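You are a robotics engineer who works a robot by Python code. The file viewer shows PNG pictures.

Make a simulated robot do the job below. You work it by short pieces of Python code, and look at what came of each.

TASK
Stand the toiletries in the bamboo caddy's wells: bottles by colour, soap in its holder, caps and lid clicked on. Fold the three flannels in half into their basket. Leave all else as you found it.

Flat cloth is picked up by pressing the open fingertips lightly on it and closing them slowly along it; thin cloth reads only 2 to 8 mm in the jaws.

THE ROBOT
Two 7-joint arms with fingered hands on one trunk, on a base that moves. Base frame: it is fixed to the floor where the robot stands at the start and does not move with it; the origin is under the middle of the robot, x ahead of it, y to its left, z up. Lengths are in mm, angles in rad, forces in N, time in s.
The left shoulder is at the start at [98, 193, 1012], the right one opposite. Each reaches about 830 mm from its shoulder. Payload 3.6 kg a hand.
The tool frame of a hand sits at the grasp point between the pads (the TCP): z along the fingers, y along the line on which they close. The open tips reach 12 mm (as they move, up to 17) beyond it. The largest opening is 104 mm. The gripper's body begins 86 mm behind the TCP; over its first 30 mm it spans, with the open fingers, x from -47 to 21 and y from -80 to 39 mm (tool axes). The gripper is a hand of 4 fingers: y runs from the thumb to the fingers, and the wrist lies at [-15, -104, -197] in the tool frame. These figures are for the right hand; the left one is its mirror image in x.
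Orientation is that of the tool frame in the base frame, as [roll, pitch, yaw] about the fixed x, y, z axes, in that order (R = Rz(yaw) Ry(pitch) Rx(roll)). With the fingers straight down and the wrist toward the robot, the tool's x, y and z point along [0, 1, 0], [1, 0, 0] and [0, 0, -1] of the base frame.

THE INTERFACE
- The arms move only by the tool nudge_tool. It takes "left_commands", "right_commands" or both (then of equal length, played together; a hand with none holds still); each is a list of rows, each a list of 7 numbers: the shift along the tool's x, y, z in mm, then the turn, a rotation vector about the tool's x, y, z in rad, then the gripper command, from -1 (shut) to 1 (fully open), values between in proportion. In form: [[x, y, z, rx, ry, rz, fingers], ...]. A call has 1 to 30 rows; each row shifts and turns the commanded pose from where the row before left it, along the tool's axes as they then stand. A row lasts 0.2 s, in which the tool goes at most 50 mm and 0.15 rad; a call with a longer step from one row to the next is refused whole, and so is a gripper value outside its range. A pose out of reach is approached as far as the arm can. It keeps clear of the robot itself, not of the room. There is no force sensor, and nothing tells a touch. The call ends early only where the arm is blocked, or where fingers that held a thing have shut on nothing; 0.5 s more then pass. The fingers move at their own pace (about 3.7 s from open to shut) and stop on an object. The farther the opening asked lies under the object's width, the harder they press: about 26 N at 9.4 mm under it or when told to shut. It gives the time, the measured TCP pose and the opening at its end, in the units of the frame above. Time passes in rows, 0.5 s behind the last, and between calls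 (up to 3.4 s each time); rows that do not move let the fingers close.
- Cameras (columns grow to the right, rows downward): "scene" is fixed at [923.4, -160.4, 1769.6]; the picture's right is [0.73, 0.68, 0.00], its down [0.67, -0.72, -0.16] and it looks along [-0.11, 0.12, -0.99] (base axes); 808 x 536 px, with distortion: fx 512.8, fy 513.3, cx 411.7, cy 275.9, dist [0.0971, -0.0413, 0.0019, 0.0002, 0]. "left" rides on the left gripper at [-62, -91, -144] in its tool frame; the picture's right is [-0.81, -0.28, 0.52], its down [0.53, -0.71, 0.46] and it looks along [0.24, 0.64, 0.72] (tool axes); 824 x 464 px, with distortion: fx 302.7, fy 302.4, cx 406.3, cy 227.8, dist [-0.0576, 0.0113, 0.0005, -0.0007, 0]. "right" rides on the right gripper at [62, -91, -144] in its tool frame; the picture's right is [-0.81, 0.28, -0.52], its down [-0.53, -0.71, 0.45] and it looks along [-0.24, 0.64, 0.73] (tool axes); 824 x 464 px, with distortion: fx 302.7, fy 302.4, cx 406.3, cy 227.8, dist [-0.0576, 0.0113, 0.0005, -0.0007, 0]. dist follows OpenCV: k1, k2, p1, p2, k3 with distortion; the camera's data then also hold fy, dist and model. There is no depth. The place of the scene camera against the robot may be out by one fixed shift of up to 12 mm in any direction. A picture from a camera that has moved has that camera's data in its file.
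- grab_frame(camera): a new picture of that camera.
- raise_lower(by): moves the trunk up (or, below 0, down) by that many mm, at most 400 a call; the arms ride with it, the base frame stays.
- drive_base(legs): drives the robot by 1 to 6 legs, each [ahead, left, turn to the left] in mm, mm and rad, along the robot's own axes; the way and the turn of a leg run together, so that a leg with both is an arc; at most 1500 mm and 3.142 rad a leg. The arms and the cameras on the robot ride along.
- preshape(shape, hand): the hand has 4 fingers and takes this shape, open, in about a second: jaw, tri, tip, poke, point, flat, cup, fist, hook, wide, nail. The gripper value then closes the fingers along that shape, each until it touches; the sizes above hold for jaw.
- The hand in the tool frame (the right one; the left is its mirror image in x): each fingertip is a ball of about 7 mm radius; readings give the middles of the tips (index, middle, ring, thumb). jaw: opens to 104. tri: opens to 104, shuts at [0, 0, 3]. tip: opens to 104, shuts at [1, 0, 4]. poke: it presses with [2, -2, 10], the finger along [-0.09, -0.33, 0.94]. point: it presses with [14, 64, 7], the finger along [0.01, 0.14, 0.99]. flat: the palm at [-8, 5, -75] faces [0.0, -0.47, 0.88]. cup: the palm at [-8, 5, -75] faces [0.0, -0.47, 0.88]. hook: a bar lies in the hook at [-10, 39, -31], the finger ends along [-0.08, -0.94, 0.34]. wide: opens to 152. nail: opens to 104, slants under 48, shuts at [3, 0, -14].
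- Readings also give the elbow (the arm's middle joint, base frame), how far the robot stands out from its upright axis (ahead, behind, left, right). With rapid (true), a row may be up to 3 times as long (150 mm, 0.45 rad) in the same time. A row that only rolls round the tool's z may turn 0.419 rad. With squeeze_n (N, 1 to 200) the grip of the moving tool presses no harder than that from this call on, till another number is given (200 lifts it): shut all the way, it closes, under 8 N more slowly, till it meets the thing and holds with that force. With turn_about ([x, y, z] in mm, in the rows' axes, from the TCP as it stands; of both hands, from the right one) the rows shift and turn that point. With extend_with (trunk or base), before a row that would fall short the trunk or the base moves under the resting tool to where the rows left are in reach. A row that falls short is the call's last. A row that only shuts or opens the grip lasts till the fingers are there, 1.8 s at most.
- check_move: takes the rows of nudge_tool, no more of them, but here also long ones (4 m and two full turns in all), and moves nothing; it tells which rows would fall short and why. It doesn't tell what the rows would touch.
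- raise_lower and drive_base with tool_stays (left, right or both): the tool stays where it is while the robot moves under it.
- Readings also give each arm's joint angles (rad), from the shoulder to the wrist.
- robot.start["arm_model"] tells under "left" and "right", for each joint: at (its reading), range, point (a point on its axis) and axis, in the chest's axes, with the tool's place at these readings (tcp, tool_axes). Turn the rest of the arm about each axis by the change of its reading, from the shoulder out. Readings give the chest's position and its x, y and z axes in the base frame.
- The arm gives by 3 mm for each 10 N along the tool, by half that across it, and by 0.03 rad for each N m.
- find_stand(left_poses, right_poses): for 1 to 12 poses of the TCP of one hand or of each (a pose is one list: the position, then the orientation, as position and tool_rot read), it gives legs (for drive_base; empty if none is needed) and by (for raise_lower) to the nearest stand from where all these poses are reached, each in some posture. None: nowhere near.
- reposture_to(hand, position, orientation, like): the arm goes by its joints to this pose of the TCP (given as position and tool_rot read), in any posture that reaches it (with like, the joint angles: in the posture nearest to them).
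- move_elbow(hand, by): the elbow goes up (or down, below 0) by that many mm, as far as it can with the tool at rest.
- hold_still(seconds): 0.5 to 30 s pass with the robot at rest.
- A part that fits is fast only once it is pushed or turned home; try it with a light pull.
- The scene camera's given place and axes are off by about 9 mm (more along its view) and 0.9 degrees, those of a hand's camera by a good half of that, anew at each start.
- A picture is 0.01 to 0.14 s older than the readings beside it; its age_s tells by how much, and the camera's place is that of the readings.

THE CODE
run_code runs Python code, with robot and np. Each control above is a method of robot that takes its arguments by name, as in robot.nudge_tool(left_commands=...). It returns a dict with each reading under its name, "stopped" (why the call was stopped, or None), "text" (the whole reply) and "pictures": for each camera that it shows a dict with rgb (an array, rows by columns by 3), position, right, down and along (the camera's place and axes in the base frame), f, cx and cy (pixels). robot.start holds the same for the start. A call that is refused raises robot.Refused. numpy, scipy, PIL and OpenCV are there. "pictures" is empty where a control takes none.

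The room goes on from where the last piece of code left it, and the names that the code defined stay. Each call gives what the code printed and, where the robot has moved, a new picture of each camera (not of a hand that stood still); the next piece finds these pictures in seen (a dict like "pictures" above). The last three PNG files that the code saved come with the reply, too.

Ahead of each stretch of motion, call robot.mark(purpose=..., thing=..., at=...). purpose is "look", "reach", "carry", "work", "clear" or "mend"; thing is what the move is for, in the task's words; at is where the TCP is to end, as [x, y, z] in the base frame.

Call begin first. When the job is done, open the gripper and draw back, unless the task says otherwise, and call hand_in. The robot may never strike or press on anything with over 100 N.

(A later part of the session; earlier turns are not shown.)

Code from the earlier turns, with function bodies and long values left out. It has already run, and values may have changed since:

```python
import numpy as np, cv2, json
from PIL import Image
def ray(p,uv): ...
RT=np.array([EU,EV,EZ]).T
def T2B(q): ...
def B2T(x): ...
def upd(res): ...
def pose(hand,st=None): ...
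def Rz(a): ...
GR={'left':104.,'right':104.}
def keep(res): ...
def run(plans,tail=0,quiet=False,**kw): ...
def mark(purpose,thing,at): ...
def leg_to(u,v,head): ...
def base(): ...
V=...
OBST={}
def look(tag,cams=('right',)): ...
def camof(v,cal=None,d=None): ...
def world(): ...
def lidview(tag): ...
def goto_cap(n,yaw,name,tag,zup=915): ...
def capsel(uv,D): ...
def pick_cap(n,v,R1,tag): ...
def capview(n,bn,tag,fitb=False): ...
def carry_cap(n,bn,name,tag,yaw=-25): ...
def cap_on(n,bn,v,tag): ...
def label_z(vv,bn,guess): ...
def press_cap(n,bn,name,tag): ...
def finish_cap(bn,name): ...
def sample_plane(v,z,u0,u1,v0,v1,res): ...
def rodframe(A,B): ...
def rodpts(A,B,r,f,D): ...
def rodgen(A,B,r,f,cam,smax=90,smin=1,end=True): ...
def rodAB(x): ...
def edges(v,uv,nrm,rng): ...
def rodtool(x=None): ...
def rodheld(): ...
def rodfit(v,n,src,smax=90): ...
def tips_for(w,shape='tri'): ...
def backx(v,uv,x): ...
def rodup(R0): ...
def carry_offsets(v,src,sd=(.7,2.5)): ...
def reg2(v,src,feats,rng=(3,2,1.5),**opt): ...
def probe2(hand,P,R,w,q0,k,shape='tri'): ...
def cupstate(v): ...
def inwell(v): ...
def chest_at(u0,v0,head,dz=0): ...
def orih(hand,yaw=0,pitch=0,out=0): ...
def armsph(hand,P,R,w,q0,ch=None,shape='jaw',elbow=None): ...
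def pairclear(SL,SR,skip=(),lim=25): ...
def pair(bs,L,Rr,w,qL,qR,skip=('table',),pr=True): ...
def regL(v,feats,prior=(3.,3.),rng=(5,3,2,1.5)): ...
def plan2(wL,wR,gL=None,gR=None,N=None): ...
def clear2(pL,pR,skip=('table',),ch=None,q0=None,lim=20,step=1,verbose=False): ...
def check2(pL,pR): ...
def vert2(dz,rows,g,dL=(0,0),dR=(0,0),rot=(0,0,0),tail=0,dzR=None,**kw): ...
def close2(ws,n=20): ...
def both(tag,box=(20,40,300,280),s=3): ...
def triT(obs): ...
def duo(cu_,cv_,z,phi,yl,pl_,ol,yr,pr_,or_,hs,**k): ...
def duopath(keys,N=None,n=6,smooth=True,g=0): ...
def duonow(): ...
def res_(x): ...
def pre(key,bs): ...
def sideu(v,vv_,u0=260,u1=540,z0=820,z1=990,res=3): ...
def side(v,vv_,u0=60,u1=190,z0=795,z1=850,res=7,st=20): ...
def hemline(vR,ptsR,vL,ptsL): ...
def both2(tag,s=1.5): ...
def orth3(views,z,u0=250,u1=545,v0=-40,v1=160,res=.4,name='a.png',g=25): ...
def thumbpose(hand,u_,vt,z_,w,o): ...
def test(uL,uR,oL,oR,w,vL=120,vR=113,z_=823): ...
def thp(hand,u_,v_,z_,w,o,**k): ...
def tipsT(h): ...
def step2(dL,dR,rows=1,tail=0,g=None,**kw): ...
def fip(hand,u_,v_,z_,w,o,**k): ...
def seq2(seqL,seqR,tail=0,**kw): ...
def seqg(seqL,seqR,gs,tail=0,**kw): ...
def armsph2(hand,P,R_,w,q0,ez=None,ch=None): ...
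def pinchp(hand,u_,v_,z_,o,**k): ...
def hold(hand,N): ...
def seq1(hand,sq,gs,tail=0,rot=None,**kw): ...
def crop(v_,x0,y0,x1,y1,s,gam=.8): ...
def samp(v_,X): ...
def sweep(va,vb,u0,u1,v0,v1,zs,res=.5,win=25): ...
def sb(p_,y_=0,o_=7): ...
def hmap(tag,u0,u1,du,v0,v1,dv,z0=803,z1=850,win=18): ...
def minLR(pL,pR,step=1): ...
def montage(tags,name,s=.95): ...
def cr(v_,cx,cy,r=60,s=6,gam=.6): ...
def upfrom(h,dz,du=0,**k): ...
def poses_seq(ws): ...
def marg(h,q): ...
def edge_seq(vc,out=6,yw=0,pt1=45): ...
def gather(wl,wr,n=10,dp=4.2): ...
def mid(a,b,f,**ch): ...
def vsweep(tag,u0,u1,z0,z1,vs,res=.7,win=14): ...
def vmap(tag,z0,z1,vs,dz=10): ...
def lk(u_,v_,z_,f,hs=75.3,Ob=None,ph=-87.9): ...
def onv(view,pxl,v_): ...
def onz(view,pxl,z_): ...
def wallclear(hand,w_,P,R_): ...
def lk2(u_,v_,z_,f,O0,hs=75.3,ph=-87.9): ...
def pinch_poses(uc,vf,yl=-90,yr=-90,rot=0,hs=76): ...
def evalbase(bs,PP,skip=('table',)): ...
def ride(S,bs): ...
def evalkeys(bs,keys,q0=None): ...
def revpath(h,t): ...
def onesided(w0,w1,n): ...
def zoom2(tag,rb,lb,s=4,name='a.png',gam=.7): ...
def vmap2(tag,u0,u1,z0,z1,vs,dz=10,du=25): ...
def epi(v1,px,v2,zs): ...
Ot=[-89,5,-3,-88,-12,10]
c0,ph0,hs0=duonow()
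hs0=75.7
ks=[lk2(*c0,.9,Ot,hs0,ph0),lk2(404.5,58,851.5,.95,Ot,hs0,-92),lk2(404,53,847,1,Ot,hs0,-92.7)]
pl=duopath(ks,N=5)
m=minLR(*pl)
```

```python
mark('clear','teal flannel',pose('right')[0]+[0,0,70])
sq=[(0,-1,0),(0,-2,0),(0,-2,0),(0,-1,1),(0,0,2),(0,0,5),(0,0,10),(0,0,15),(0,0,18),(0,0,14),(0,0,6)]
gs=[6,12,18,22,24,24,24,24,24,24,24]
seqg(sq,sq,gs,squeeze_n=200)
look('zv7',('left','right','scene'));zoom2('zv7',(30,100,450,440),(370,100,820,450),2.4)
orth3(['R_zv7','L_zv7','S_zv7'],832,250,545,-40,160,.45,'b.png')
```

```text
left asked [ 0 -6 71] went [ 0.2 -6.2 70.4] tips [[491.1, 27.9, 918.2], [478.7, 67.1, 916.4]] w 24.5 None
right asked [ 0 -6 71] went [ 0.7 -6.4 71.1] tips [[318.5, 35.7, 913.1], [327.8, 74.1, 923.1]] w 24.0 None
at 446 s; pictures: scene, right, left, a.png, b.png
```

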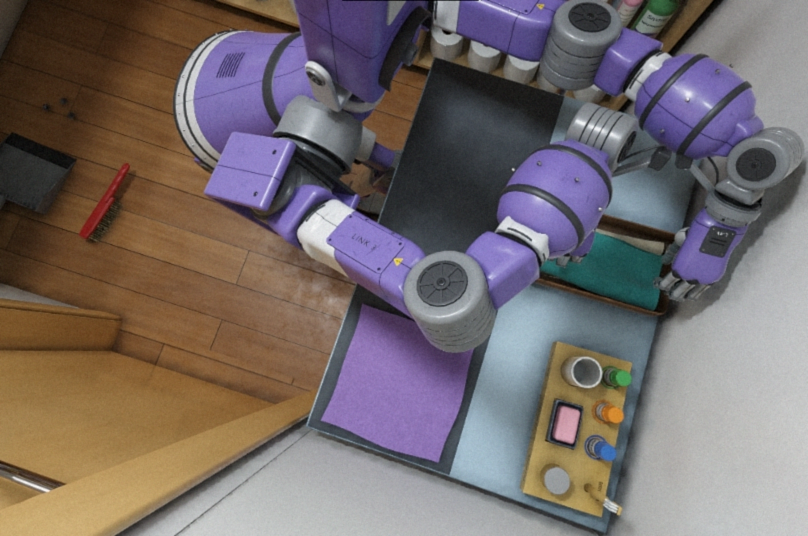

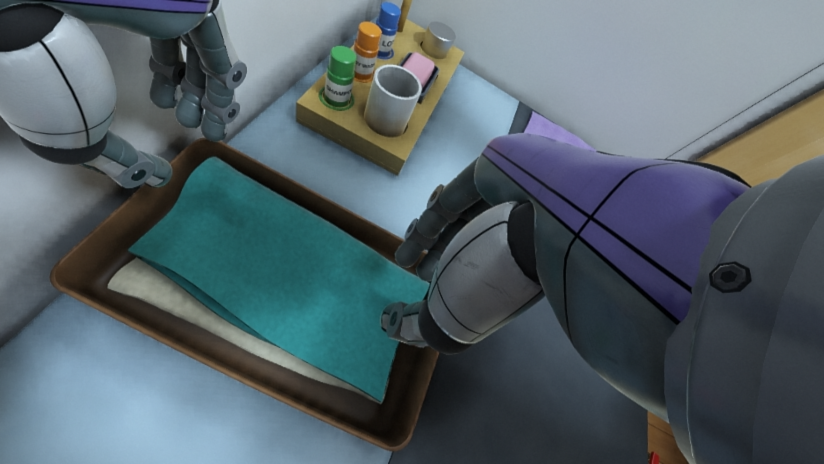

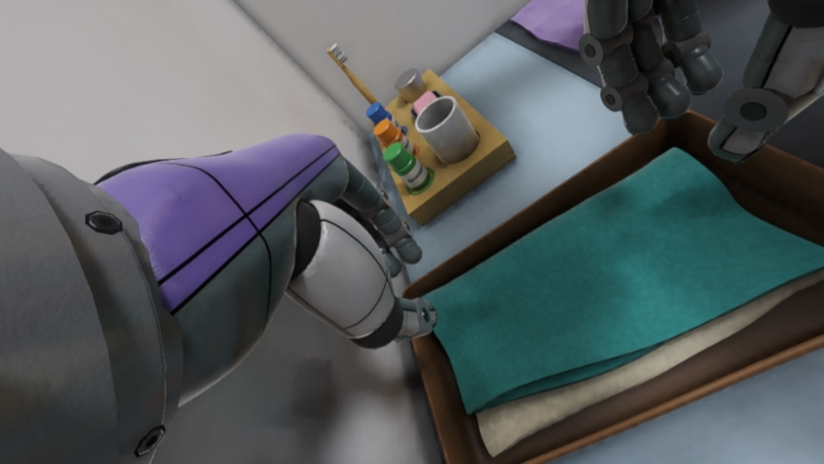

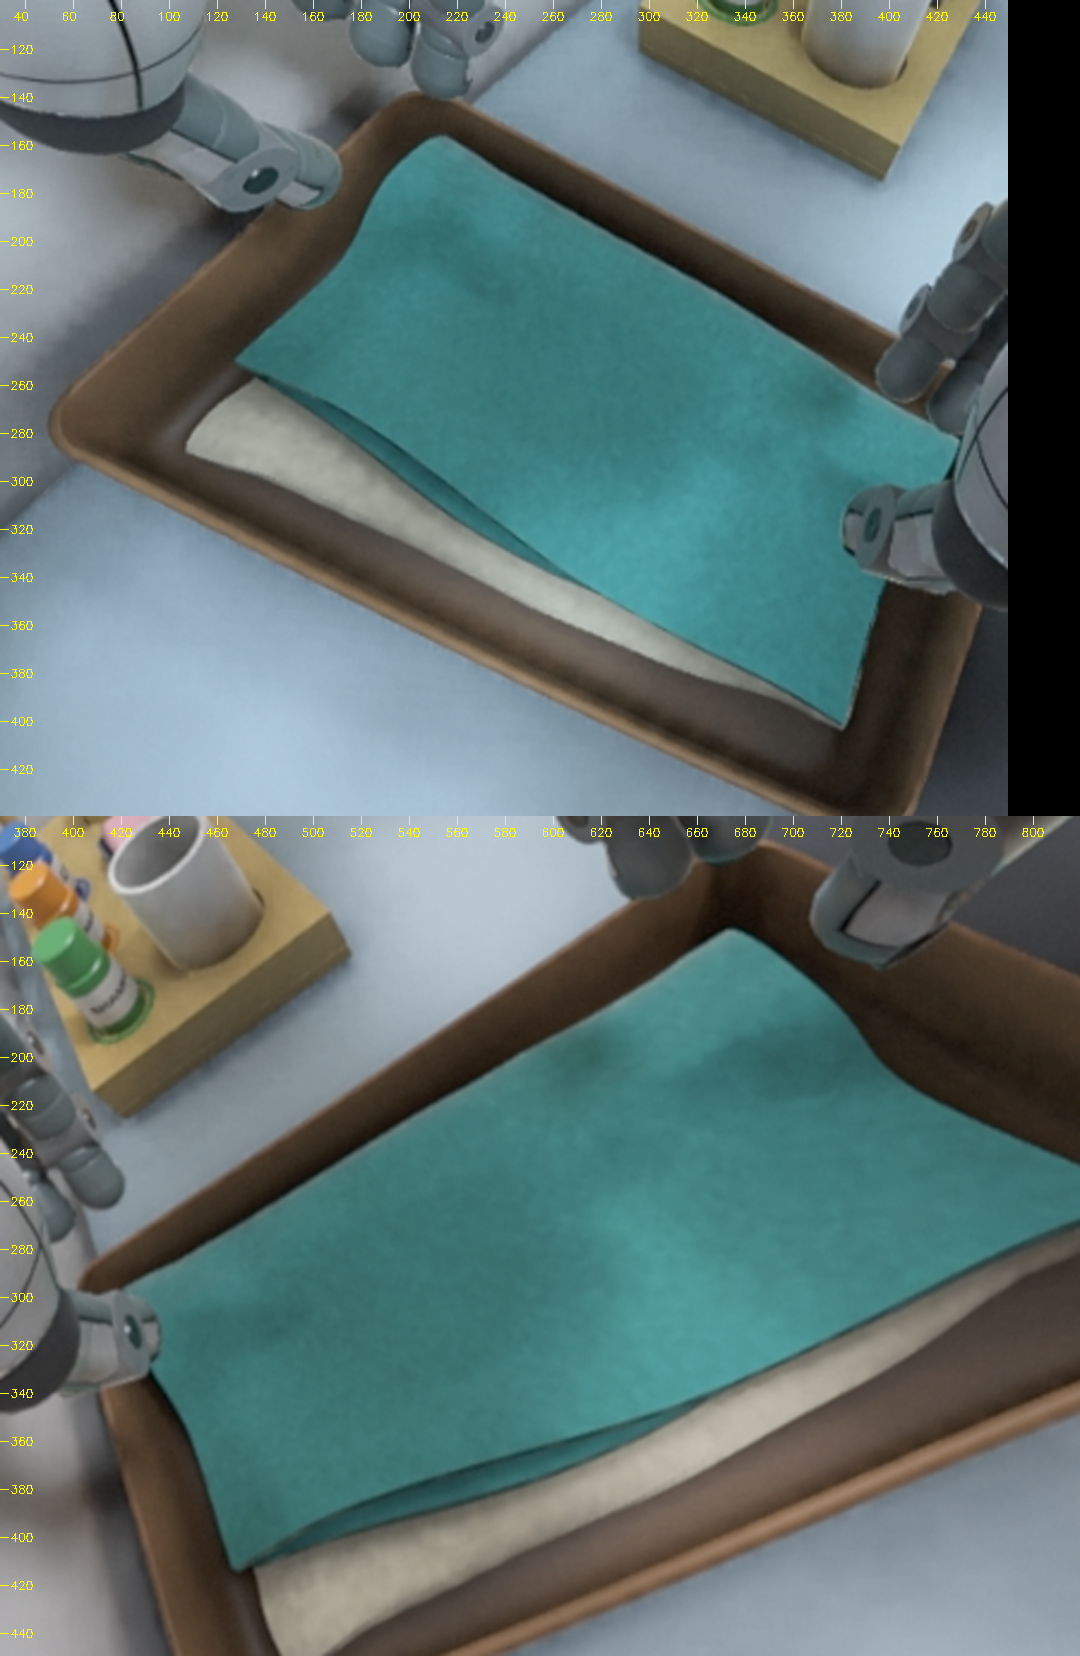

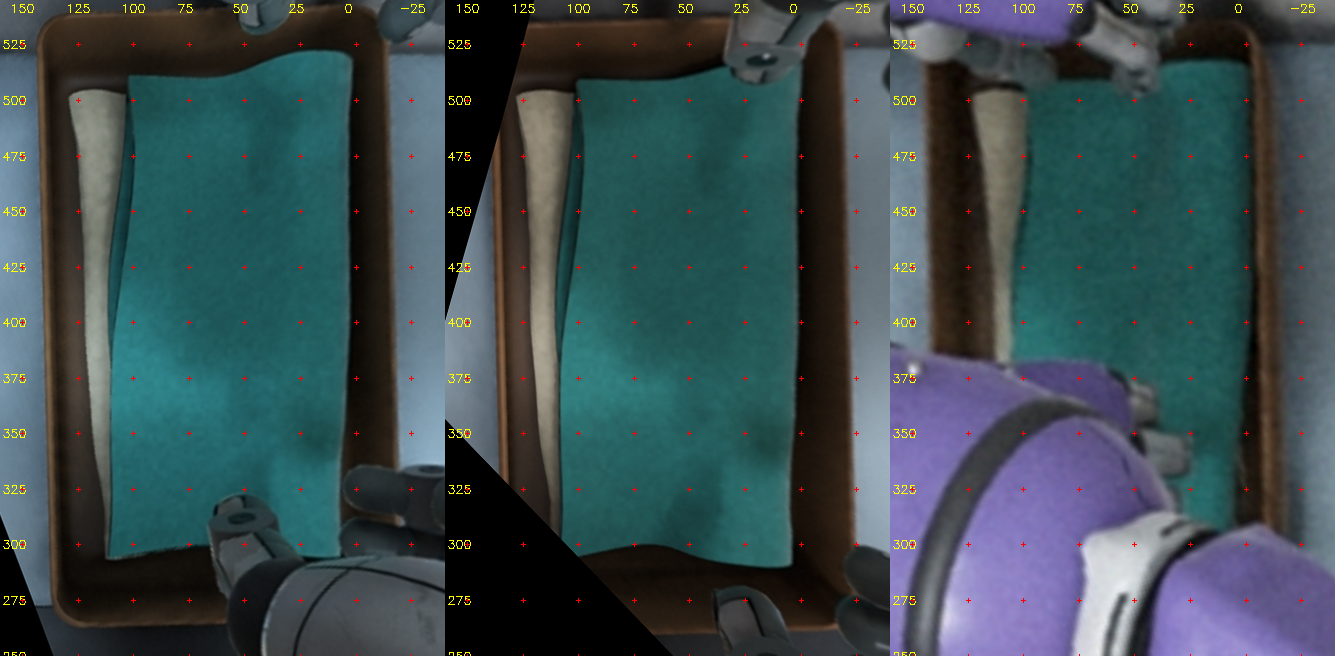

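```python
hmap('zv7',310,500,30,5,105,10,z0=815,z1=855)
orth3(['S_zv7','S_zv0'],804,-20,280,-400,-110,.45,'b.png')
for bs in [(-300,140,-65),(-320,150,-65),(-280,130,-65),(-300,120,-55),(-330,130,-55),(-300,100,-50),(-260,130,-70),(-340,140,-55)]:
    print(bs,evalbase(bs,pinch_poses(130,-308))[:4])
```

```text
105    95    85    75    65    55    45    35    25    15     5
500  35/4  43/9  42/8  41/8  40/8  44/8  47/7  33/2  54/2  46/6  42/9
470  39/5  44/7  38/6  37/5  37/6  37/7  41/7  43/4  45/6  44/8  39/8
440  44/7  39/6  37/4  35/6  35/6  37/6  39/7  43/8  44/7  43/8  39/8
410  44/7  38/4  36/5  33/5  34/7  35/5  38/6  42/6  42/7  42/7  40/9
380  37/3  35/3  32/4  31/4  35/4  36/5  38/5  43/5  42/7  42/8  40/8
350  46/2  31/3  31/3  30/4  31/4  33/3  42/5  45/5  45/6  43/7  40/7
320  41/5  35/3  31/3  30/3  15/3  47/2  54/2  45/3  46/4  46/8  39/2
(-300, 140, -65) (np.float64(0.0), 0.16, {'LR': 9.9, 'door': 50.0}, (array([ 229.,  110., 1001.]), array([-245., -269., 1103.])))
(-320, 150, -65) (np.float64(0.0), 0.14, {'LR': 9.9, 'door': 50.0}, (array([ 208.,  108., 1001.]), array([-253., -251., 1097.])))
(-280, 130, -65) (np.float64(0.0), 0.15, {'LR': 9.9, 'door': 33.0}, (array([ 249.,  110., 1000.]), array([-237., -286., 1108.])))
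(-300, 120, -55) (np.float64(0.0), 0.15, {'LR': 9.9, 'door': 5.0}, (array([226., 109., 996.]), array([-223., -314., 1110.])))
(-330, 130, -55) (np.float64(0.0), 0.16, {'LR': 9.9, 'door': 26.0}, (array([194., 106., 999.]), array([-236., -293., 1104.])))
(-300, 100, -50) (np.float64(0.0), 0.14, {'LR': 9.9, 'Rrwall': 45.2, 'Rframe': 35.5, 'door': -22.0}, (array([223., 109., 995.]), array([-205., -341., 1113.])))
(-260, 130, -70) (np.float64(0.0), 0.14, {'LR': 9.9, 'door': 40.0}, (array([ 268.,  109., 1006.]), array([-240., -279., 1109.])))
(-340, 140, -55) (np.float64(0.0), 0.17, {'LR': 9.9, 'door': 38.0}, (array([ 182.,  103., 1000.]), array([-242., -281., 1102.])))
at 446 s; pictures: b.png
```

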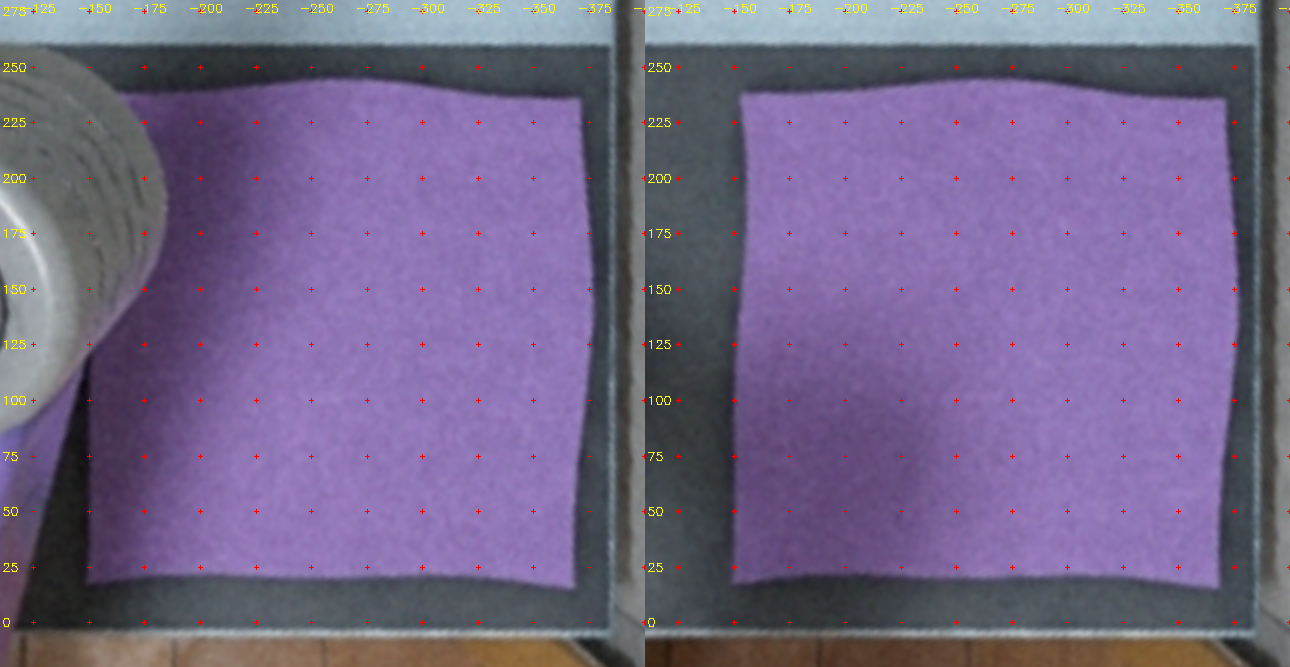

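```python
print(OBST if len(str(OBST))<2500 else str(OBST)[:2500])
for hd in (-40,-45,-50,-55,-60):
    for bs in [(-300,170,hd),(-300,200,hd),(-350,160,hd),(-350,190,hd),(-390,150,hd),(-260,200,hd)]:
        r_=evalbase(bs,pinch_poses(130,-308));print(bs,r_[:3],r_[3][1],r_[4][3],r_[5][3])
```

```text
{'back': ('box', 647, 0, 100, 2000, 0, 0, 3000), 'rwall': ('box', 450, -501, 550, 100, 0, 0, 3000), 'table': ('box', 267, -15, 272, 371, 0, 780, np.float64(803.736995555742)), 'mop': ('cyl', 275, 455, 16, 0, 2000), 'shelf': ('box', 0, 865, 2000, 100, 0, 0, 3000), 'caddy': ('box', np.float64(440.05968761451305), np.float64(-233.05690130574263), 66, 130, np.float64(2.349901746595491), np.float64(803.736995555742), np.float64(834.3852881072867)), 'frame': ('box', -65, -488, 36, 100, 0, 0, 3000), 'bB': ('cyl', np.float64(478.03408363623004), np.float64(-256.87093526028127), 13.8, 812, 871.5), 'oB': ('cyl', np.float64(475.4896249656867), np.float64(-197.56266505665468), 13.8, 812, 871.5), 'gB': ('cyl', np.float64(473.03673132658514), np.float64(-137.50783785625634), 13.8, 812, 871.5), 'holder': ('box', 417.2, -237.4, 24, 36, 2.3, 812, 844.5), 'bBn': ('cyl', np.float64(478.03408363623004), np.float64(-256.87093526028127), 12.2, 812, 890), 'oBn': ('cyl', np.float64(475.4896249656867), np.float64(-197.56266505665468), 12.2, 812, 890), 'gBn': ('cyl', np.float64(473.03673132658514), np.float64(-137.50783785625634), 12.2, 812, 890), 'soap': ('box', 417, -237.4, 16.5, 27, 2.3, 834, 855), 'jar': ('cyl', 421, -326.5, 21, 812, 862), 'brush': ('cyl', np.float64(480.34247873309266), np.float64(-323.6491830251603), 13, 812, 966), 'cup': ('cyl', np.float64(413.6400369089916), np.float64(-146.7300526904985), 25, 812, 887.5), 'bN': ('box', np.float64(268.87824399279407), np.float64(56.1089412333632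), 2.5, 74.7, np.float64(2.1126423051140666), 803, 844.5), 'bF': ('box', np.float64(525.5036929299235), np.float64(65.5756702258276), 2.5, 74.7, np.float64(2.1126423051140666), 803, 844.5), 'bL': ('box', np.float64(394.529372537465), np.float64(132.99323023606246), 130.9, 2.5, np.float64(2.1126423051140666), 803, 844.5), 'bR': ('box', np.float64(399.8525643852526), np.float64(-11.308618776871683), 130.9, 2.5, np.float64(2.1126423051140666), 803, 844.5)}
(-300, 170, -40) (np.float64(0.0), 0.1, {'LR': 9.9, 'door': 4.0, 'Rframe': 59.8}) [-222. -315. 1110.] 1.11 1.85
(-300, 200, -40) (np.float64(0.0), 0.1, {'LR': 9.9, 'door': 27.0}) [-235. -292. 1108.] 0.92 1.81
(-350, 160, -40) (np.float64(0.0), 0.14, {'LR': 9.9, 'door': 16.0}) [-230. -303. 1106.] 0.89 1.64
(-350, 190, -40) (np.float64(0.0), 0.15, {'LR': 9.9, 'door': 38.0}) [-241. -281. 1104.] 0.64 1.61
(-390, 150, -40) (np.float64(0.0), 0.18, {'LR': 9.9, 'door': 29.0}) [-238. -290. 1100.] 0.62 1.46
(-260, 200, -40) (np.float64(0.0), 0.06, {'LR': 9.9, 'door': 16.0}) [-230. -303. 1108.] 1.12 1.97
(-300, 170, -45) (np.float64(0.0), 0.12, {'LR': 9.9, 'door': 15.0}) [-228. -304. 1110.] 1.23 1.77
(-300, 200, -45) (np.float64(0.0), 0.13, {'LR': 9.9, 'door': 38.0}) [-240. -281. 1108.] 1.07 1.73
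(-350, 160, -45) (np.float64(0.0), 0.16, {'LR': 9.9, 'door': 29.0}) [-237. -290. 1104.] 1.03 1.55
(-350, 190, -45) (np.float64(0.0), 0.17, {'LR': 9.9, 'door': 50.0}) [-246. -268. 1102.] 0.85 1.51
(-390, 150, -45) (np.float64(0.0), 0.19, {'LR': 9.9, 'door': 43.0}) [-245. -276. 1097.] 0.82 1.35
(-260, 200, -45) (np.float64(0.0), 0.09, {'LR': 9.9, 'door': 26.0}) [-233. -293. 1111.] 1.24 1.89
(-300, 170, -50) (np.float64(0.0), 0.14, {'LR': 9.9, 'door': 27.0}) [-234. -292. 1109.] 1.33 1.68
(-300, 200, -50) (np.float64(0.0), 0.15, {'LR': 9.9, 'door': 50.0}) [-245. -268. 1107.] 1.19 1.64
(-350, 160, -50) (np.float64(0.0), 0.17, {'LR': 9.9, 'door': 43.0}) [-243. -276. 1101.] 1.15 1.45
(-350, 190, -50) (np.float64(0.0), 0.18, {'LR': 9.9, 'door': 50.0}) [-252. -254. 1099.] 0.99 1.41
(-390, 150, -50) (np.float64(0.0), 0.2, {'LR': 9.9, 'door': 50.0}) [-252. -260. 1092.] 0.96 1.24
(-260, 200, -50) (np.float64(0.0), 0.12, {'LR': 9.9, 'door': 37.0}) [-238. -282. 1111.] 1.34 1.81
(-300, 170, -55) (np.float64(0.0), 0.16, {'LR': 9.9, 'door': 41.0}) [-241. -278. 1107.] 1.42 1.59
(-300, 200, -55) (np.float64(0.0), 0.16, {'LR': 9.9, 'door': 50.0}) [-250. -254. 1104.] 1.29 1.55
(-350, 160, -55) (np.float64(0.0), 0.18, {'LR': 9.9, 'door': 50.0}) [-250. -261. 1097.] 1.24 1.35
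(-350, 190, -55) (np.float64(0.0), 0.2, {'LR': 9.9, 'door': 50.0}) [-257. -238. 1094.] 1.11 1.3
(-390, 150, -55) (np.float64(0.0), 0.17, {'LR': 9.9, 'door': 50.0}) [-258. -242. 1086.] 1.08 1.11
(-260, 200, -55) (np.float64(0.0), 0.14, {'LR': 9.9, 'door': 50.0}) [-243. -269. 1110.] 1.44 1.73
(-300, 170, -60) (np.float64(0.0), 0.17, {'LR': 9.9, 'door': 50.0}) [-247. -263. 1104.] 1.49 1.5
(-300, 200, -60) (np.float64(0.0), 0.18, {'LR': 9.9, 'door': 50.0}) [-255. -239. 1101.] 1.38 1.45
(-350, 160, -60) (np.float64(0.0), 0.18, {'LR': 9.9, 'door': 50.0}) [-256. -243. 1092.] 1.33 1.24
(-350, 190, -60) (np.float64(0.0), 0.21, {'LR': 9.9, 'door': 50.0}) [-261. -220. 1088.] 1.2 1.19
(-390, 150, -60) (np.float64(0.0), 0.04, {'LR': 9.9, 'door': 50.0}) [-263. -221. 1079.] 1.16 0.97
(-260, 200, -60) (np.float64(0.0), 0.15, {'LR': 9.9, 'door': 50.0}) [-248. -255. 1108.] 1.52 1.64
at 446 s; pictures: none, as the robot has not moved
```

```python
def onv(view,pxl,v_):
    cam=camof(view);o=B2T(cam['position']);d=ray(cam,np.array(pxl,float))@RT;t=(v_-o[1])/d[1];return (o+t*d).round(1)
for px in [(603,52),(620,66),(690,0),(650,0)]: print('plate',px,onv('R_zv1',px,-385))
for px in [(715,0),(738,20),(760,35)]: print('lever',px,[onv('R_zv1',px,v_).tolist() for v_ in (-360,-340,-320)])
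for px in [(0,463),(30,477),(62,492)]: print('scene',px,[onz('S_zv1',px,z_).tolist() for z_ in (950,1000,1050)])
a_=cv2.resize(V['R_zv1'][1]['rgb'][0:160,560:824],None,fx=3,fy=3,interpolation=cv2.INTER_CUBIC);b_=cv2.resize(V['S_zv1'][1]['rgb'][376:536,0:264],None,fx=3,fy=3,interpolation=cv2.INTER_CUBIC)
Image.fromarray(np.concatenate([a_,b_],0)).save('a.png');print(B2T(camof('S_zv1')['position']),B2T(camof('R_zv1')['position']))
```

```text
plate (603, 52) [-104.  -385.  1073.7]
plate (620, 66) [-138.1 -385.  1073.1]
plate (690, 0) [-141.3 -385.  1166.9]
plate (650, 0) [-102.4 -385.  1144.2]
lever (715, 0) [[-151.6, -360.0, 1177.4], [-141.0, -340.0, 1174.9], [-130.3, -320.0, 1172.3]]
lever (738, 20) [[-192.0, -360.0, 1178.2], [-179.7, -340.0, 1175.6], [-167.3, -320.0, 1173.1]]
lever (760, 35) [[-227.7, -360.0, 1181.4], [-213.9, -340.0, 1178.7], [-200.1, -320.0, 1176.0]]
scene (0, 463) [[-380.6, -533.0, 950.0], [-348.6, -512.8, 1000.0], [-316.6, -492.6, 1050.0]]
scene (30, 477) [[-332.8, -538.3, 950.0], [-303.8, -517.8, 1000.0], [-274.7, -497.3, 1050.0]]
scene (62, 492) [[-281.9, -544.0, 950.0], [-256.0, -523.1, 1000.0], [-230.2, -502.3, 1050.0]]
[ 133.18 -208.61 1752.8 ] [ 106.27  124.15 1116.24]
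at 446 s; pictures: a.png
```

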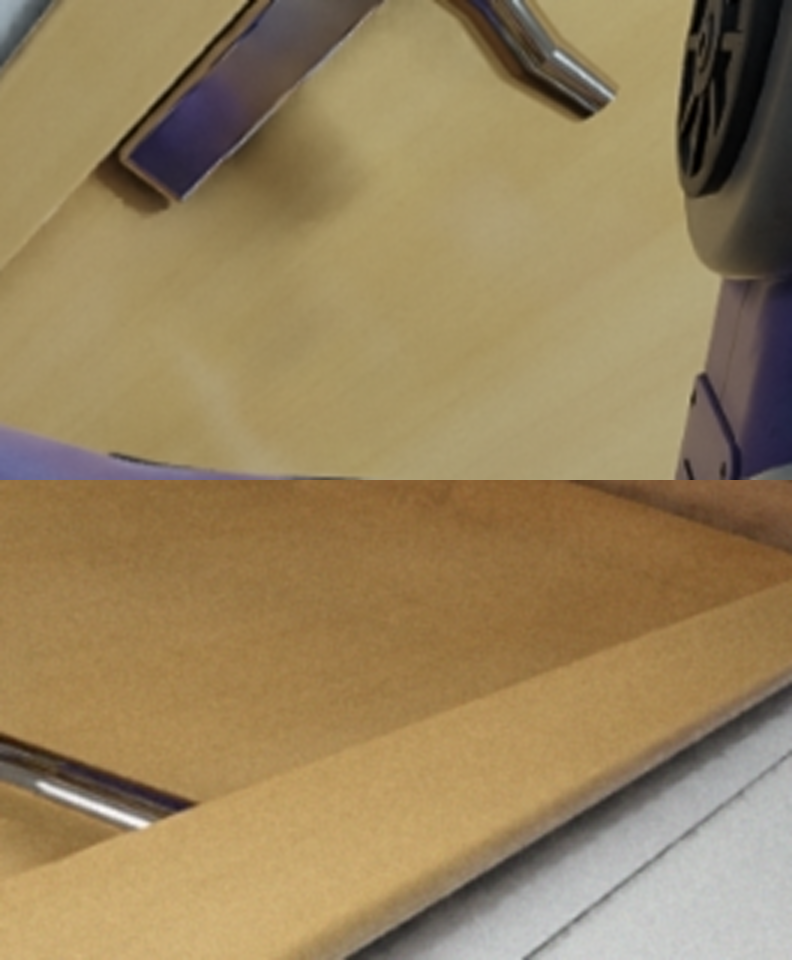

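```python
OBST['lever']=('box',-240,-470,130,45,0,1050,1230)
BP=(-338,170,-43);print(evalbase(BP,pinch_poses(130,-308))[:4])
KH=(118,-222,935,-94,-94,-2,6,-94,-2,6,77)
print(evalkeys(BP,[KH]));kh=pre(KH,BP);print(np.round(kh,1))
wl,wr=duo(*kh);wl['g']=wr['g']=58
pl=plan2([wl],[wr]);print(len(pl[0][0]));clear2(*pl,verbose=True,step=2,lim=45);print(minLR(*pl))
b0,h0=base();print(leg_to(*BP))
def ride(K1,B1,fs=(0,.2,.4,.6,.8,1),g=6):
    b0,h0=base();lg=leg_to(*B1)
    for f in fs:
        th=lg[2]*f;d=Rz(np.radians(h0)+th/2)[:2,:2]@(np.array(lg[:2])*f)*np.sinc(th/2/np.pi)
        bs=(*(b0+d),h0+np.degrees(th))
        k=list(K1);dh=bs[2]-B1[2];xy=np.array(bs[:2])+Rz(np.radians(dh))[:2,:2]@(np.array(K1[:2])-B1[:2]);k[0],k[1]=xy
        for i in(3,4,7):k[i]+=dh
        a,b_=duo(*k);a['g']=b_['g']=g
        print(np.round(bs),np.round(k[:4]),evalbase(bs,[(a,b_)])[:4])
ride(KH,BP,g=58)
```

```text
(np.float64(0.0), 0.15, {'LR': 9.9, 'door': 25.0}, (array([ 144.,   93., 1007.]), array([-235., -294., 1106.])))
(np.float64(0.0), 0.22, {'LR': 13.6, 'door': 55.0}, (array([ 160.,  139., 1059.]), array([-234., -264., 1163.])), array([ 2.36,  0.51, -1.4 ,  1.14,  1.82, -1.27, -0.22]), array([ 2.74,  0.26, -1.78,  1.74, -1.6 ,  1.77, -0.84]))
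[404.6 138.2 935.  -54.3 -54.3  -2.    6.  -54.3  -2.    6.   77. ]
9
0 [479.  47. 921.] [ 2.31  0.   -1.27  0.5   1.93 -1.35 -1.03] [ 225.  289. 1051.] | [328.  54. 922.] [ 2.74  0.32 -1.84  1.73 -1.42  1.82 -0.33] [ 157. -140. 1158.]
2 [477.  68. 923.] [ 2.3   0.12 -1.29  0.69  1.91 -1.31 -0.86] [ 228.  325. 1047.] | [330.  60. 924.] [ 2.75  0.31 -1.84  1.73 -1.44  1.81 -0.41] [ 158. -135. 1160.]
4 [472. 116. 929.] [ 2.31  0.31 -1.33  0.94  1.87 -1.27 -0.56] [ 224.  384. 1048.] | [334.  75. 930.] [ 2.76  0.28 -1.83  1.74 -1.5   1.79 -0.58] [ 158. -127. 1164.]
6 [468. 165. 935.] [ 2.34  0.45 -1.37  1.09  1.83 -1.27 -0.31] [ 213.  427. 1054.] | [338.  90. 936.] [ 2.77  0.26 -1.82  1.74 -1.56  1.75 -0.76] [ 158. -119. 1168.]
8 [465. 186. 938.] [ 2.36  0.51 -1.38  1.14  1.81 -1.28 -0.22] [ 207.  442. 1057.] | [340.  96. 938.] [ 2.77  0.25 -1.82  1.74 -1.58  1.74 -0.84] [ 158. -117. 1169.]
rows 8 clear {'LR': (4.4, 0), 'Lback': (11.0, 0), 'Lmop': (-23.4, 8)} ikerr [0. 0.] 
  qL [ 2.36  0.51 -1.38  1.14  1.81 -1.28 -0.22] [ 207.  442. 1057.] qR [ 2.77  0.25 -1.82  1.74 -1.58  1.74 -0.84] [ 158. -117. 1169.]
7.2
[-141.16196082802898, -36.93957816327509, -0.6922820288744447]
[-197.  149.   -3.] [405. 138. 935. -54.] (np.float64(0.0), 0.22, {'LR': 13.6, 'Lback': 15.3, 'Lmop': -23.6, 'door': 200.0}, (array([ 207.,  443., 1059.]), array([ 161., -119., 1163.])))
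[-226.  145.  -11.] [368.  52. 935. -62.] (np.float64(0.0), 0.22, {'LR': 13.6, 'Lback': 49.2, 'Lmop': 9.7, 'door': 150.0}, (array([ 215.,  381., 1059.]), array([  92., -169., 1163.])))
[-255.  145.  -19.] [321. -29. 935. -70.] (np.float64(0.0), 0.22, {'LR': 13.6, 'door': 109.0}, (array([ 214.,  318., 1059.]), array([  16., -210., 1163.])))
[-284.  150.  -27.] [ 262. -103.  935.  -78.] (np.float64(0.0), 0.22, {'LR': 13.6, 'Lcup': 46.6, 'door': 79.0}, (array([ 204.,  256., 1059.]), array([ -64., -240., 1163.])))
[-311.  158.  -35.] [ 194. -167.  935.  -86.] (np.float64(0.0), 0.22, {'LR': 13.6, 'door': 61.0}, (array([ 186.,  196., 1059.]), array([-148., -258., 1163.])))
[-338.  170.  -43.] [ 118. -222.  935.  -94.] (np.float64(0.0), 0.22, {'LR': 13.6, 'door': 55.0}, (array([ 160.,  139., 1059.]), array([-234., -264., 1163.])))
at 446 s; pictures: none, as the robot has not moved
```

```python
def ridenow(B1,fs=(0,.2,.4,.6,.8,1),g=None,P=None):
    b0,h0=base();lg=leg_to(*B1);P=P or [pose(h) for h in('left','right')]
    for f in fs:
        th=lg[2]*f;d=Rz(np.radians(h0)+th/2)[:2,:2]@(np.array(lg[:2])*f)*np.sinc(th/2/np.pi)
        bs=(*(b0+d),h0+np.degrees(th));ws=[]
        for (p_,R_),h in zip(P,('left','right')):
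            t_=B2T(p_);t_[:2]=np.array(bs[:2])+Rz(th)[:2,:2]@(t_[:2]-b0);ws.append(dict(p=T2B(t_),R=Rz(th)@R_,g=GR[h] if g is None else g))
        print(np.round(bs),[B2T(w['p']).round().tolist() for w in ws],evalbase(bs,[ws])[:4])
    return ws
BP=(-340,176,-41);print(evalbase(BP,pinch_poses(130,-308)))
ridenow(BP,fs=np.linspace(0,1,9))
```

```text
(np.float64(0.0), 0.14, {'LR': 9.9, 'door': 26.0}, (array([ 128.,   87., 1009.]), array([-235., -293., 1106.])), array([ 2.42,  0.33, -1.38,  0.88,  1.83, -1.24, -0.25]), array([ 2.83,  0.32, -1.85,  1.65, -1.66,  1.74, -1.05]))
[-197.  149.   -3.] [[479.0, 47.0, 921.0], [328.0, 54.0, 922.0]] (np.float64(0.0), 0.15, {'LR': 4.4, 'Lback': 11.1, 'door': 176.0}, (array([ 225.,  289., 1052.]), array([ 162., -143., 1148.])))
[-215.  147.   -8.] [[450.0, -10.0, 921.0], [300.0, 9.0, 922.0]] (np.float64(0.0), 0.15, {'LR': 4.4, 'Lback': 30.3, 'door': 146.0}, (array([ 216.,  252., 1052.]), array([ 118., -173., 1148.])))
[-234.  147.  -13.] [[417.0, -65.0, 921.0], [269.0, -33.0, 922.0]] (np.float64(0.0), 0.15, {'LR': 4.4, 'Lback': 54.2, 'LgBn': 49.8, 'Lcup': 41.1, 'door': 120.0}, (array([ 205.,  216., 1052.]), array([  72., -199., 1148.])))
[-252.  148.  -17.] [[378.0, -116.0, 921.0], [234.0, -72.0, 922.0]] (np.float64(0.0), 0.15, {'LR': 4.4, 'Lcup': 24.3, 'door': 97.0}, (array([ 191.,  181., 1052.]), array([  24., -222., 1148.])))
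[-271.  151.  -22.] [[336.0, -164.0, 921.0], [195.0, -109.0, 922.0]] (np.float64(0.0), 0.15, {'LR': 4.4, 'Lcup': 46.2, 'door': 78.0}, (array([ 173.,  147., 1052.]), array([ -26., -241., 1148.])))
[-289.  155.  -27.] [[290.0, -209.0, 921.0], [154.0, -142.0, 922.0]] (np.float64(0.0), 0.15, {'LR': 4.4, 'door': 64.0}, (array([ 153.,  115., 1052.]), array([ -77., -255., 1148.])))
[-306.  160.  -32.] [[241.0, -249.0, 921.0], [111.0, -172.0, 922.0]] (np.float64(0.0), 0.15, {'LR': 4.4, 'Rframe': 55.4, 'door': 53.0}, (array([ 131.,   85., 1052.]), array([-129., -266., 1148.])))
[-324.  168.  -36.] [[188.0, -286.0, 921.0], [65.0, -198.0, 922.0]] (np.float64(0.0), 0.15, {'LR': 4.4, 'Lrwall': 59.3, 'door': 47.0}, (array([ 106.,   56., 1052.]), array([-182., -272., 1148.])))
[-340.  176.  -41.] [[133.0, -318.0, 921.0], [17.0, -220.0, 922.0]] (np.float64(0.0), 0.15, {'LR': 4.4, 'Lrwall': 27.3, 'door': 46.0}, (array([  79.,   30., 1052.]), array([-235., -273., 1148.])))
at 446 s; pictures: none, as the robot has not moved
```

```python
BP=(-336,180,-40);print(evalbase(BP,pinch_poses(130,-308)))
ws=ridenow(BP,fs=(.4,1))
mark('reach','purple flannel',ws[1]['p'])
res=upd(robot.drive_base(legs=[leg_to(*BP)]));keep(res);print(res['stopped'],base(),duonow())
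both2('zv8')
```

```text
(np.float64(0.0), 0.13, {'LR': 9.9, 'door': 25.0}, (array([ 125.,   85., 1009.]), array([-234., -294., 1107.])), array([ 2.42,  0.28, -1.38,  0.84,  1.84, -1.24, -0.26]), array([ 2.84,  0.36, -1.86,  1.69, -1.66,  1.74, -1.05]))
[-255.  151.  -18.] [[374.0, -119.0, 921.0], [229.0, -74.0, 922.0]] (np.float64(0.0), 0.15, {'LR': 4.4, 'Lcup': 25.2, 'door': 97.0}, (array([ 188.,  180., 1052.]), array([  18., -222., 1148.])))
[-336.  180.  -40.] [[145.0, -305.0, 921.0], [28.0, -210.0, 922.0]] (np.float64(0.0), 0.15, {'LR': 4.4, 'Lrwall': 39.6, 'door': 51.0}, (array([  86.,   41., 1052.]), array([-223., -268., 1148.])))
None (array([-330.2,  175.4]), np.float64(-39.6)) (array([  91.96, -256.06,  917.82]), np.float64(-129.0988603723242), np.float64(75.85560173020482))
at 448 s; pictures: scene, right, left, a.png
```

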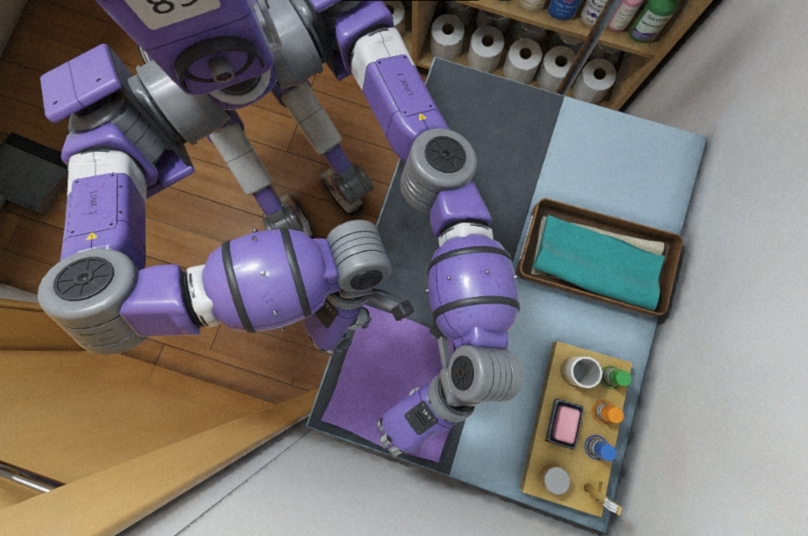

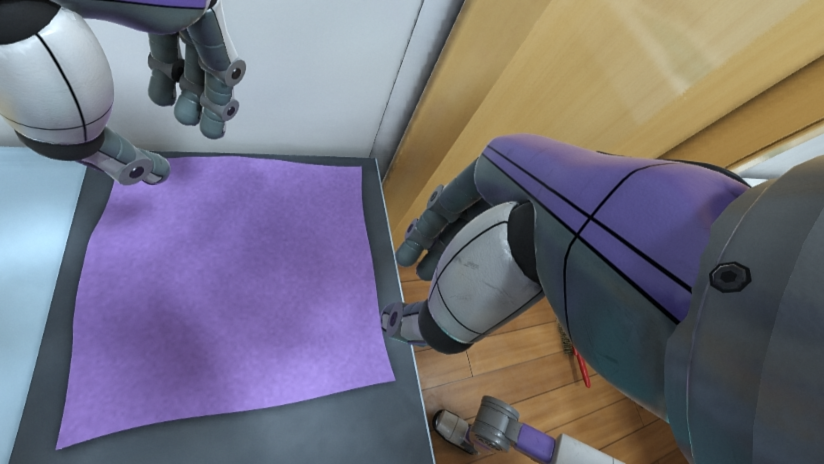

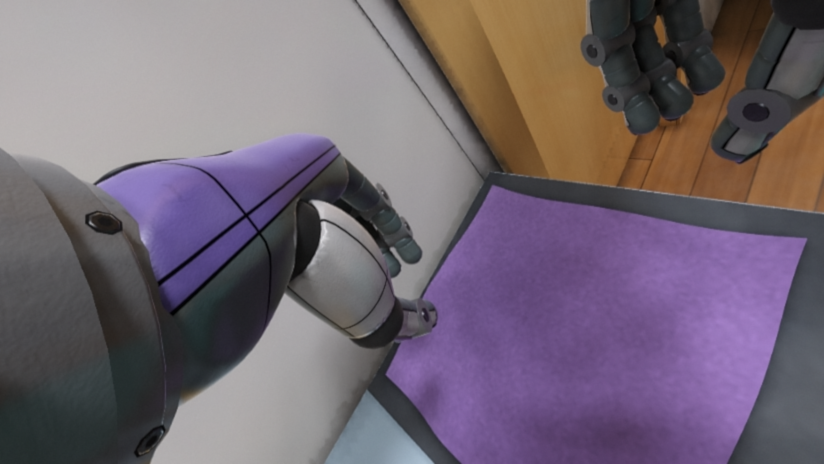

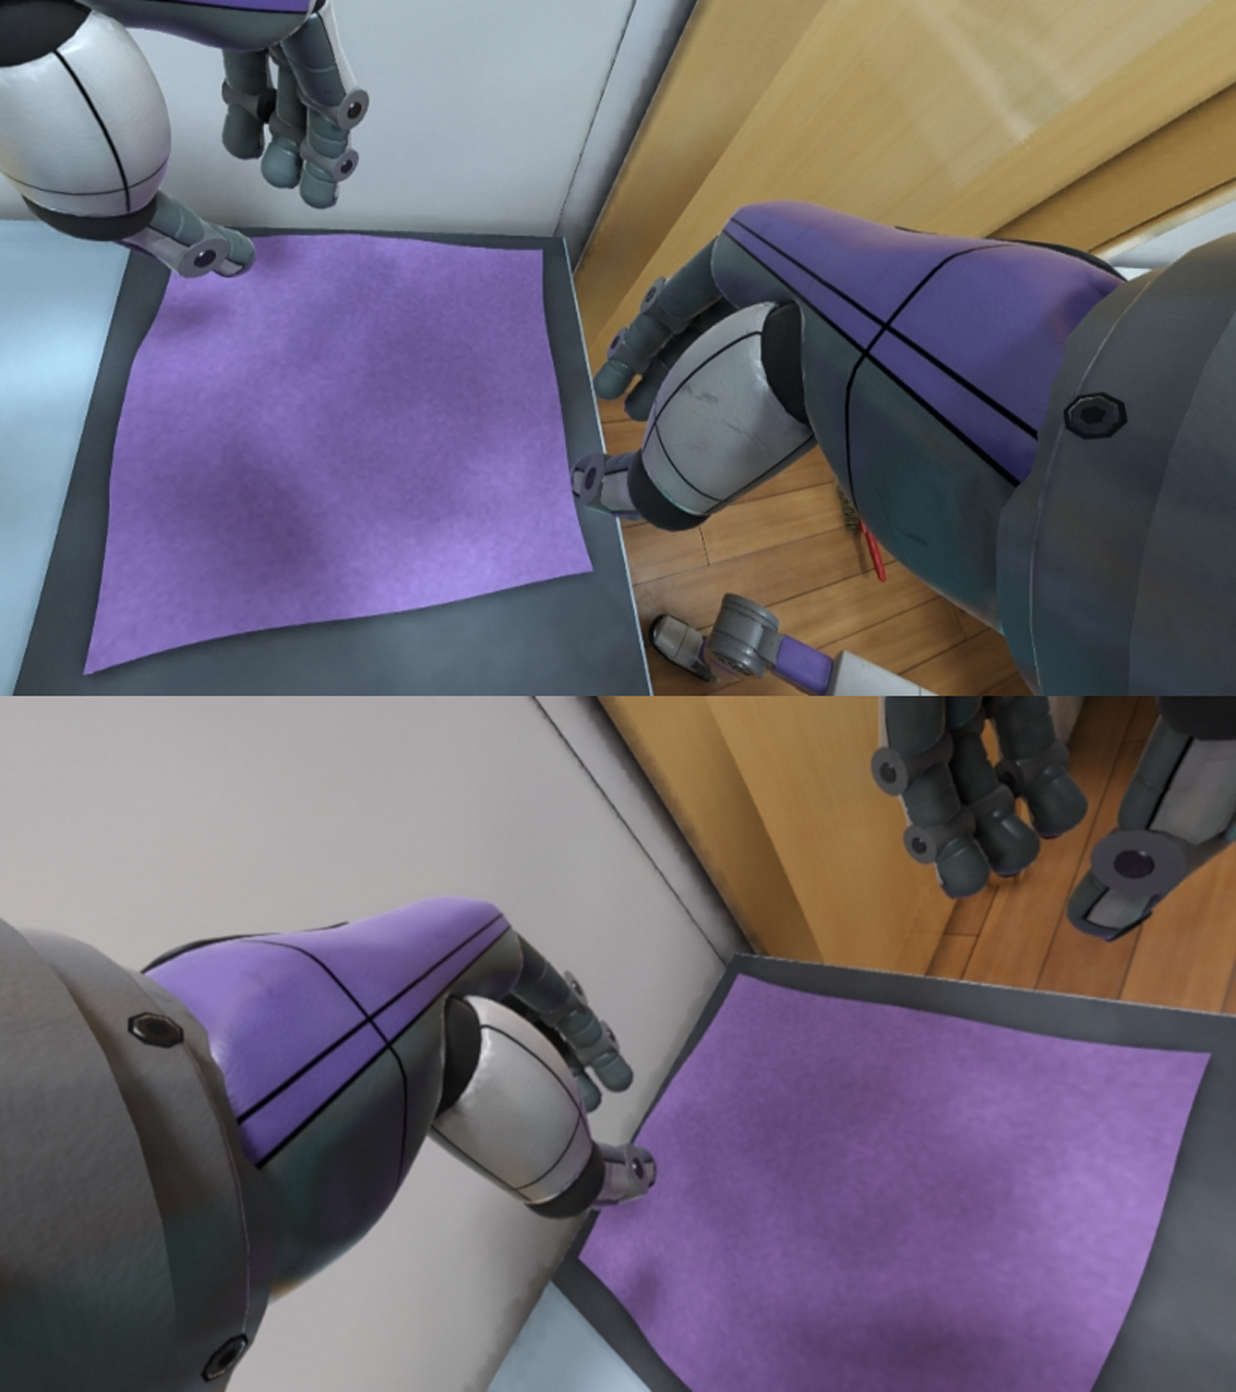

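```python
hmap('zv8',30,230,20,-360,-160,15,z0=800,z1=830,win=20)
orth3(['R_zv8','L_zv8'],807,-20,280,-400,-120,.45,'b.png')
print(triT([('R_zv8',(361,167)),('L_zv8',(493,186))]),triT([('R_zv8',(395,380)),('L_zv8',(807,238))]),onz('R_zv8',(56,450),807),onz('L_zv8',(386,374),807))
```

```text
-160  -175  -190  -205  -220  -235  -250  -265  -280  -295  -310  -325  -340  -355
230  16/0  18/0  21/0  23/0  27/0   5/0   7/2  29/5  27/7  25/8  24/8  25/8  25/2   5/0
210  17/0  29/0  29/0  29/0   0/0   0/1  20/1  21/3  22/1  22/2  22/5  27/3  16/2  12/0
190  22/0  29/0   0/0   0/2  17/0  19/2   0/1   0/2  20/4  22/3  22/5  22/5  16/2  23/3
170  12/0   4/0   2/1  22/1  29/1   2/0  22/0  26/1  20/2  22/3  23/5  18/3  17/3  27/3
150   1/1   0/0  29/1   0/2  24/1  16/2  20/2   0/0  22/2  17/3  19/4  21/5  18/4  29/4
130   2/0  29/0  29/0  16/1   0/-2   4/1   0/2   0/0  24/1  20/3  17/5  18/4  19/5  19/7
110  15/0  29/0   0/0   4/0   9/0  17/1  19/3  17/1  18/1  17/2  19/3  21/3  18/6  19/7
 90  29/0  29/1   0/2  29/2  13/3  29/-1  17/0  16/2  16/1  14/4  19/3  19/4  17/5  29/7
 70  26/0  29/1  23/1  25/2  29/2  19/1  12/1  16/3  18/2  17/2  14/3  15/4  15/5  29/7
 50  10/0   9/0   0/0  28/1  14/0  13/2  16/3   8/2  12/3  17/2  14/2  15/3  15/4  29/6
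 30  18/2  16/6  15/6  15/5  15/7  16/7  16/7  16/7  17/7  17/8  16/8  16/7  16/7  18/7
(array([  19.3, -363.7,  812.8]), [array([-0. , -0.3]), array([0.3, 0.1])]) (array([  20.5, -150.6,  812.8]), [array([ 0. , -1.9]), array([3.8, 1.1])]) [ 240.2 -151.7  807. ] [ 234.3 -371.4  807. ]
at 448 s; pictures: b.png
```

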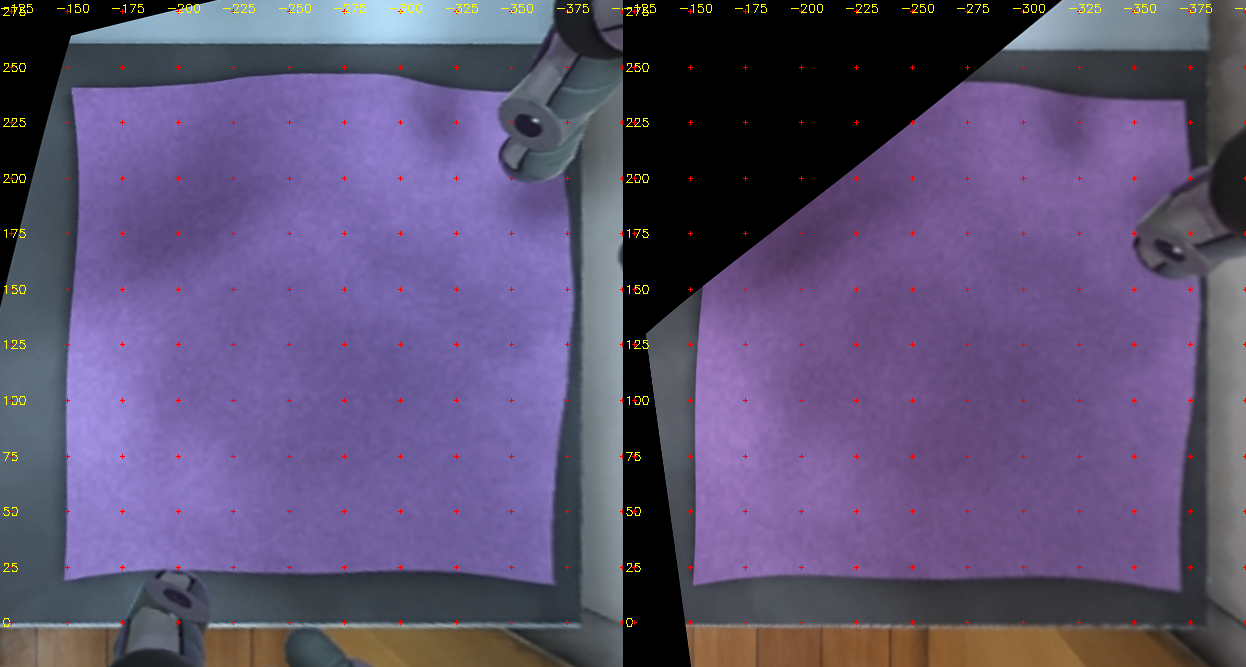

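```python
def keyof(wl,wr,O_):
    ps=[B2T(w['p']+w['R']@[0,3.5,3]) for w in(wl,wr)];c_=(ps[0]+ps[1])/2;d=ps[0]-ps[1]
    return (*c_,np.degrees(np.arctan2(-d[0],d[1])),*O_,np.linalg.norm(d[:2])/2)
Op=[-90.5,-1,6,-90.5,-1,6]
wl=fip('left',131+87.5,-311,811.3,58,Op[:3]);wr=fip('right',131-87.5,-309.5,811.3,58,Op[3:])
kf=keyof(wl,wr,Op);print(np.round(kf,1))
c0,ph0,hs0=duonow();dh=base()[1]+3.34
k0=(*c0,ph0,-89+dh,5,-3,-88+dh,-9,10,hs0)
ks=[k0,mid(k0,kf,.5,i2=893,i10=78),mid(k0,kf,.95,i2=845,i10=77),mid(k0,kf,1,i2=822),kf]
pl=duopath(ks,N=14)
gg=np.interp(np.arange(15),[0,2,9,14],[24,24,58,58]);pl=[(a,b_,gg) for a,b_,_ in pl]
clear2(*pl,lim=40,verbose=True,step=2);m=minLR(*pl);print(m)
```

```text
[ 131.3 -277.5  814.   -90.5  -90.5   -1.     6.   -90.5   -1.     6.    76.7]
largest step 12.7 0.084
0 [ 153. -301.  920.] [ 2.32 -0.   -1.26  0.48  1.93 -1.36 -1.04] [  88.   43. 1051.] | [  34. -205.  921.] [ 2.74  0.32 -1.84  1.73 -1.42  1.82 -0.33] [-217. -261. 1158.]
2 [ 164. -298.  915.] [ 2.31  0.02 -1.28  0.5   1.91 -1.33 -0.95] [  93.   48. 1049.] | [  35. -214.  916.] [ 2.73  0.34 -1.85  1.75 -1.46  1.8  -0.42] [-220. -265. 1155.]
4 [ 181. -292.  902.] [ 2.29  0.07 -1.32  0.57  1.88 -1.27 -0.78] [ 103.   58. 1043.] | [  37. -231.  902.] [ 2.72  0.37 -1.89  1.77 -1.56  1.75 -0.58] [-227. -273. 1149.]
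6 [ 193. -286.  886.] [ 2.27  0.11 -1.36  0.64  1.84 -1.21 -0.62] [ 113.   70. 1035.] | [  42. -246.  886.] [ 2.7   0.4  -1.92  1.79 -1.65  1.69 -0.71] [-231. -280. 1141.]
8 [ 202. -280.  867.] [ 2.25  0.16 -1.39  0.71  1.8  -1.16 -0.47] [ 122.   81. 1026.] | [  48. -261.  867.] [ 2.67  0.42 -1.96  1.79 -1.74  1.62 -0.81] [-233. -286. 1131.]
10 [ 207. -276.  847.] [ 2.22  0.19 -1.42  0.76  1.78 -1.11 -0.38] [ 127.   88. 1017.] | [  52. -270.  847.] [ 2.64  0.42 -2.    1.79 -1.8   1.56 -0.86] [-232. -290. 1122.]
12 [ 208. -275.  827.] [ 2.19  0.2  -1.43  0.78  1.76 -1.08 -0.36] [ 129.   91. 1007.] | [  54. -273.  827.] [ 2.6   0.42 -2.02  1.79 -1.85  1.53 -0.86] [-229. -292. 1112.]
14 [ 208. -275.  817.] [ 2.17  0.2  -1.44  0.78  1.76 -1.06 -0.36] [ 129.   91. 1002.] | [  54. -273.  817.] [ 2.59  0.42 -2.03  1.79 -1.87  1.52 -0.85] [-227. -292. 1107.]
rows 14 clear {'LR': (3.3, 0)} ikerr [0. 0.] 
  qL [ 2.17  0.2  -1.44  0.78  1.76 -1.06 -0.36] [ 129.   91. 1002.] qR [ 2.59  0.42 -2.03  1.79 -1.87  1.52 -0.85] [-227. -292. 1107.]
5.0
at 448 s; pictures: none, as the robot has not moved
```

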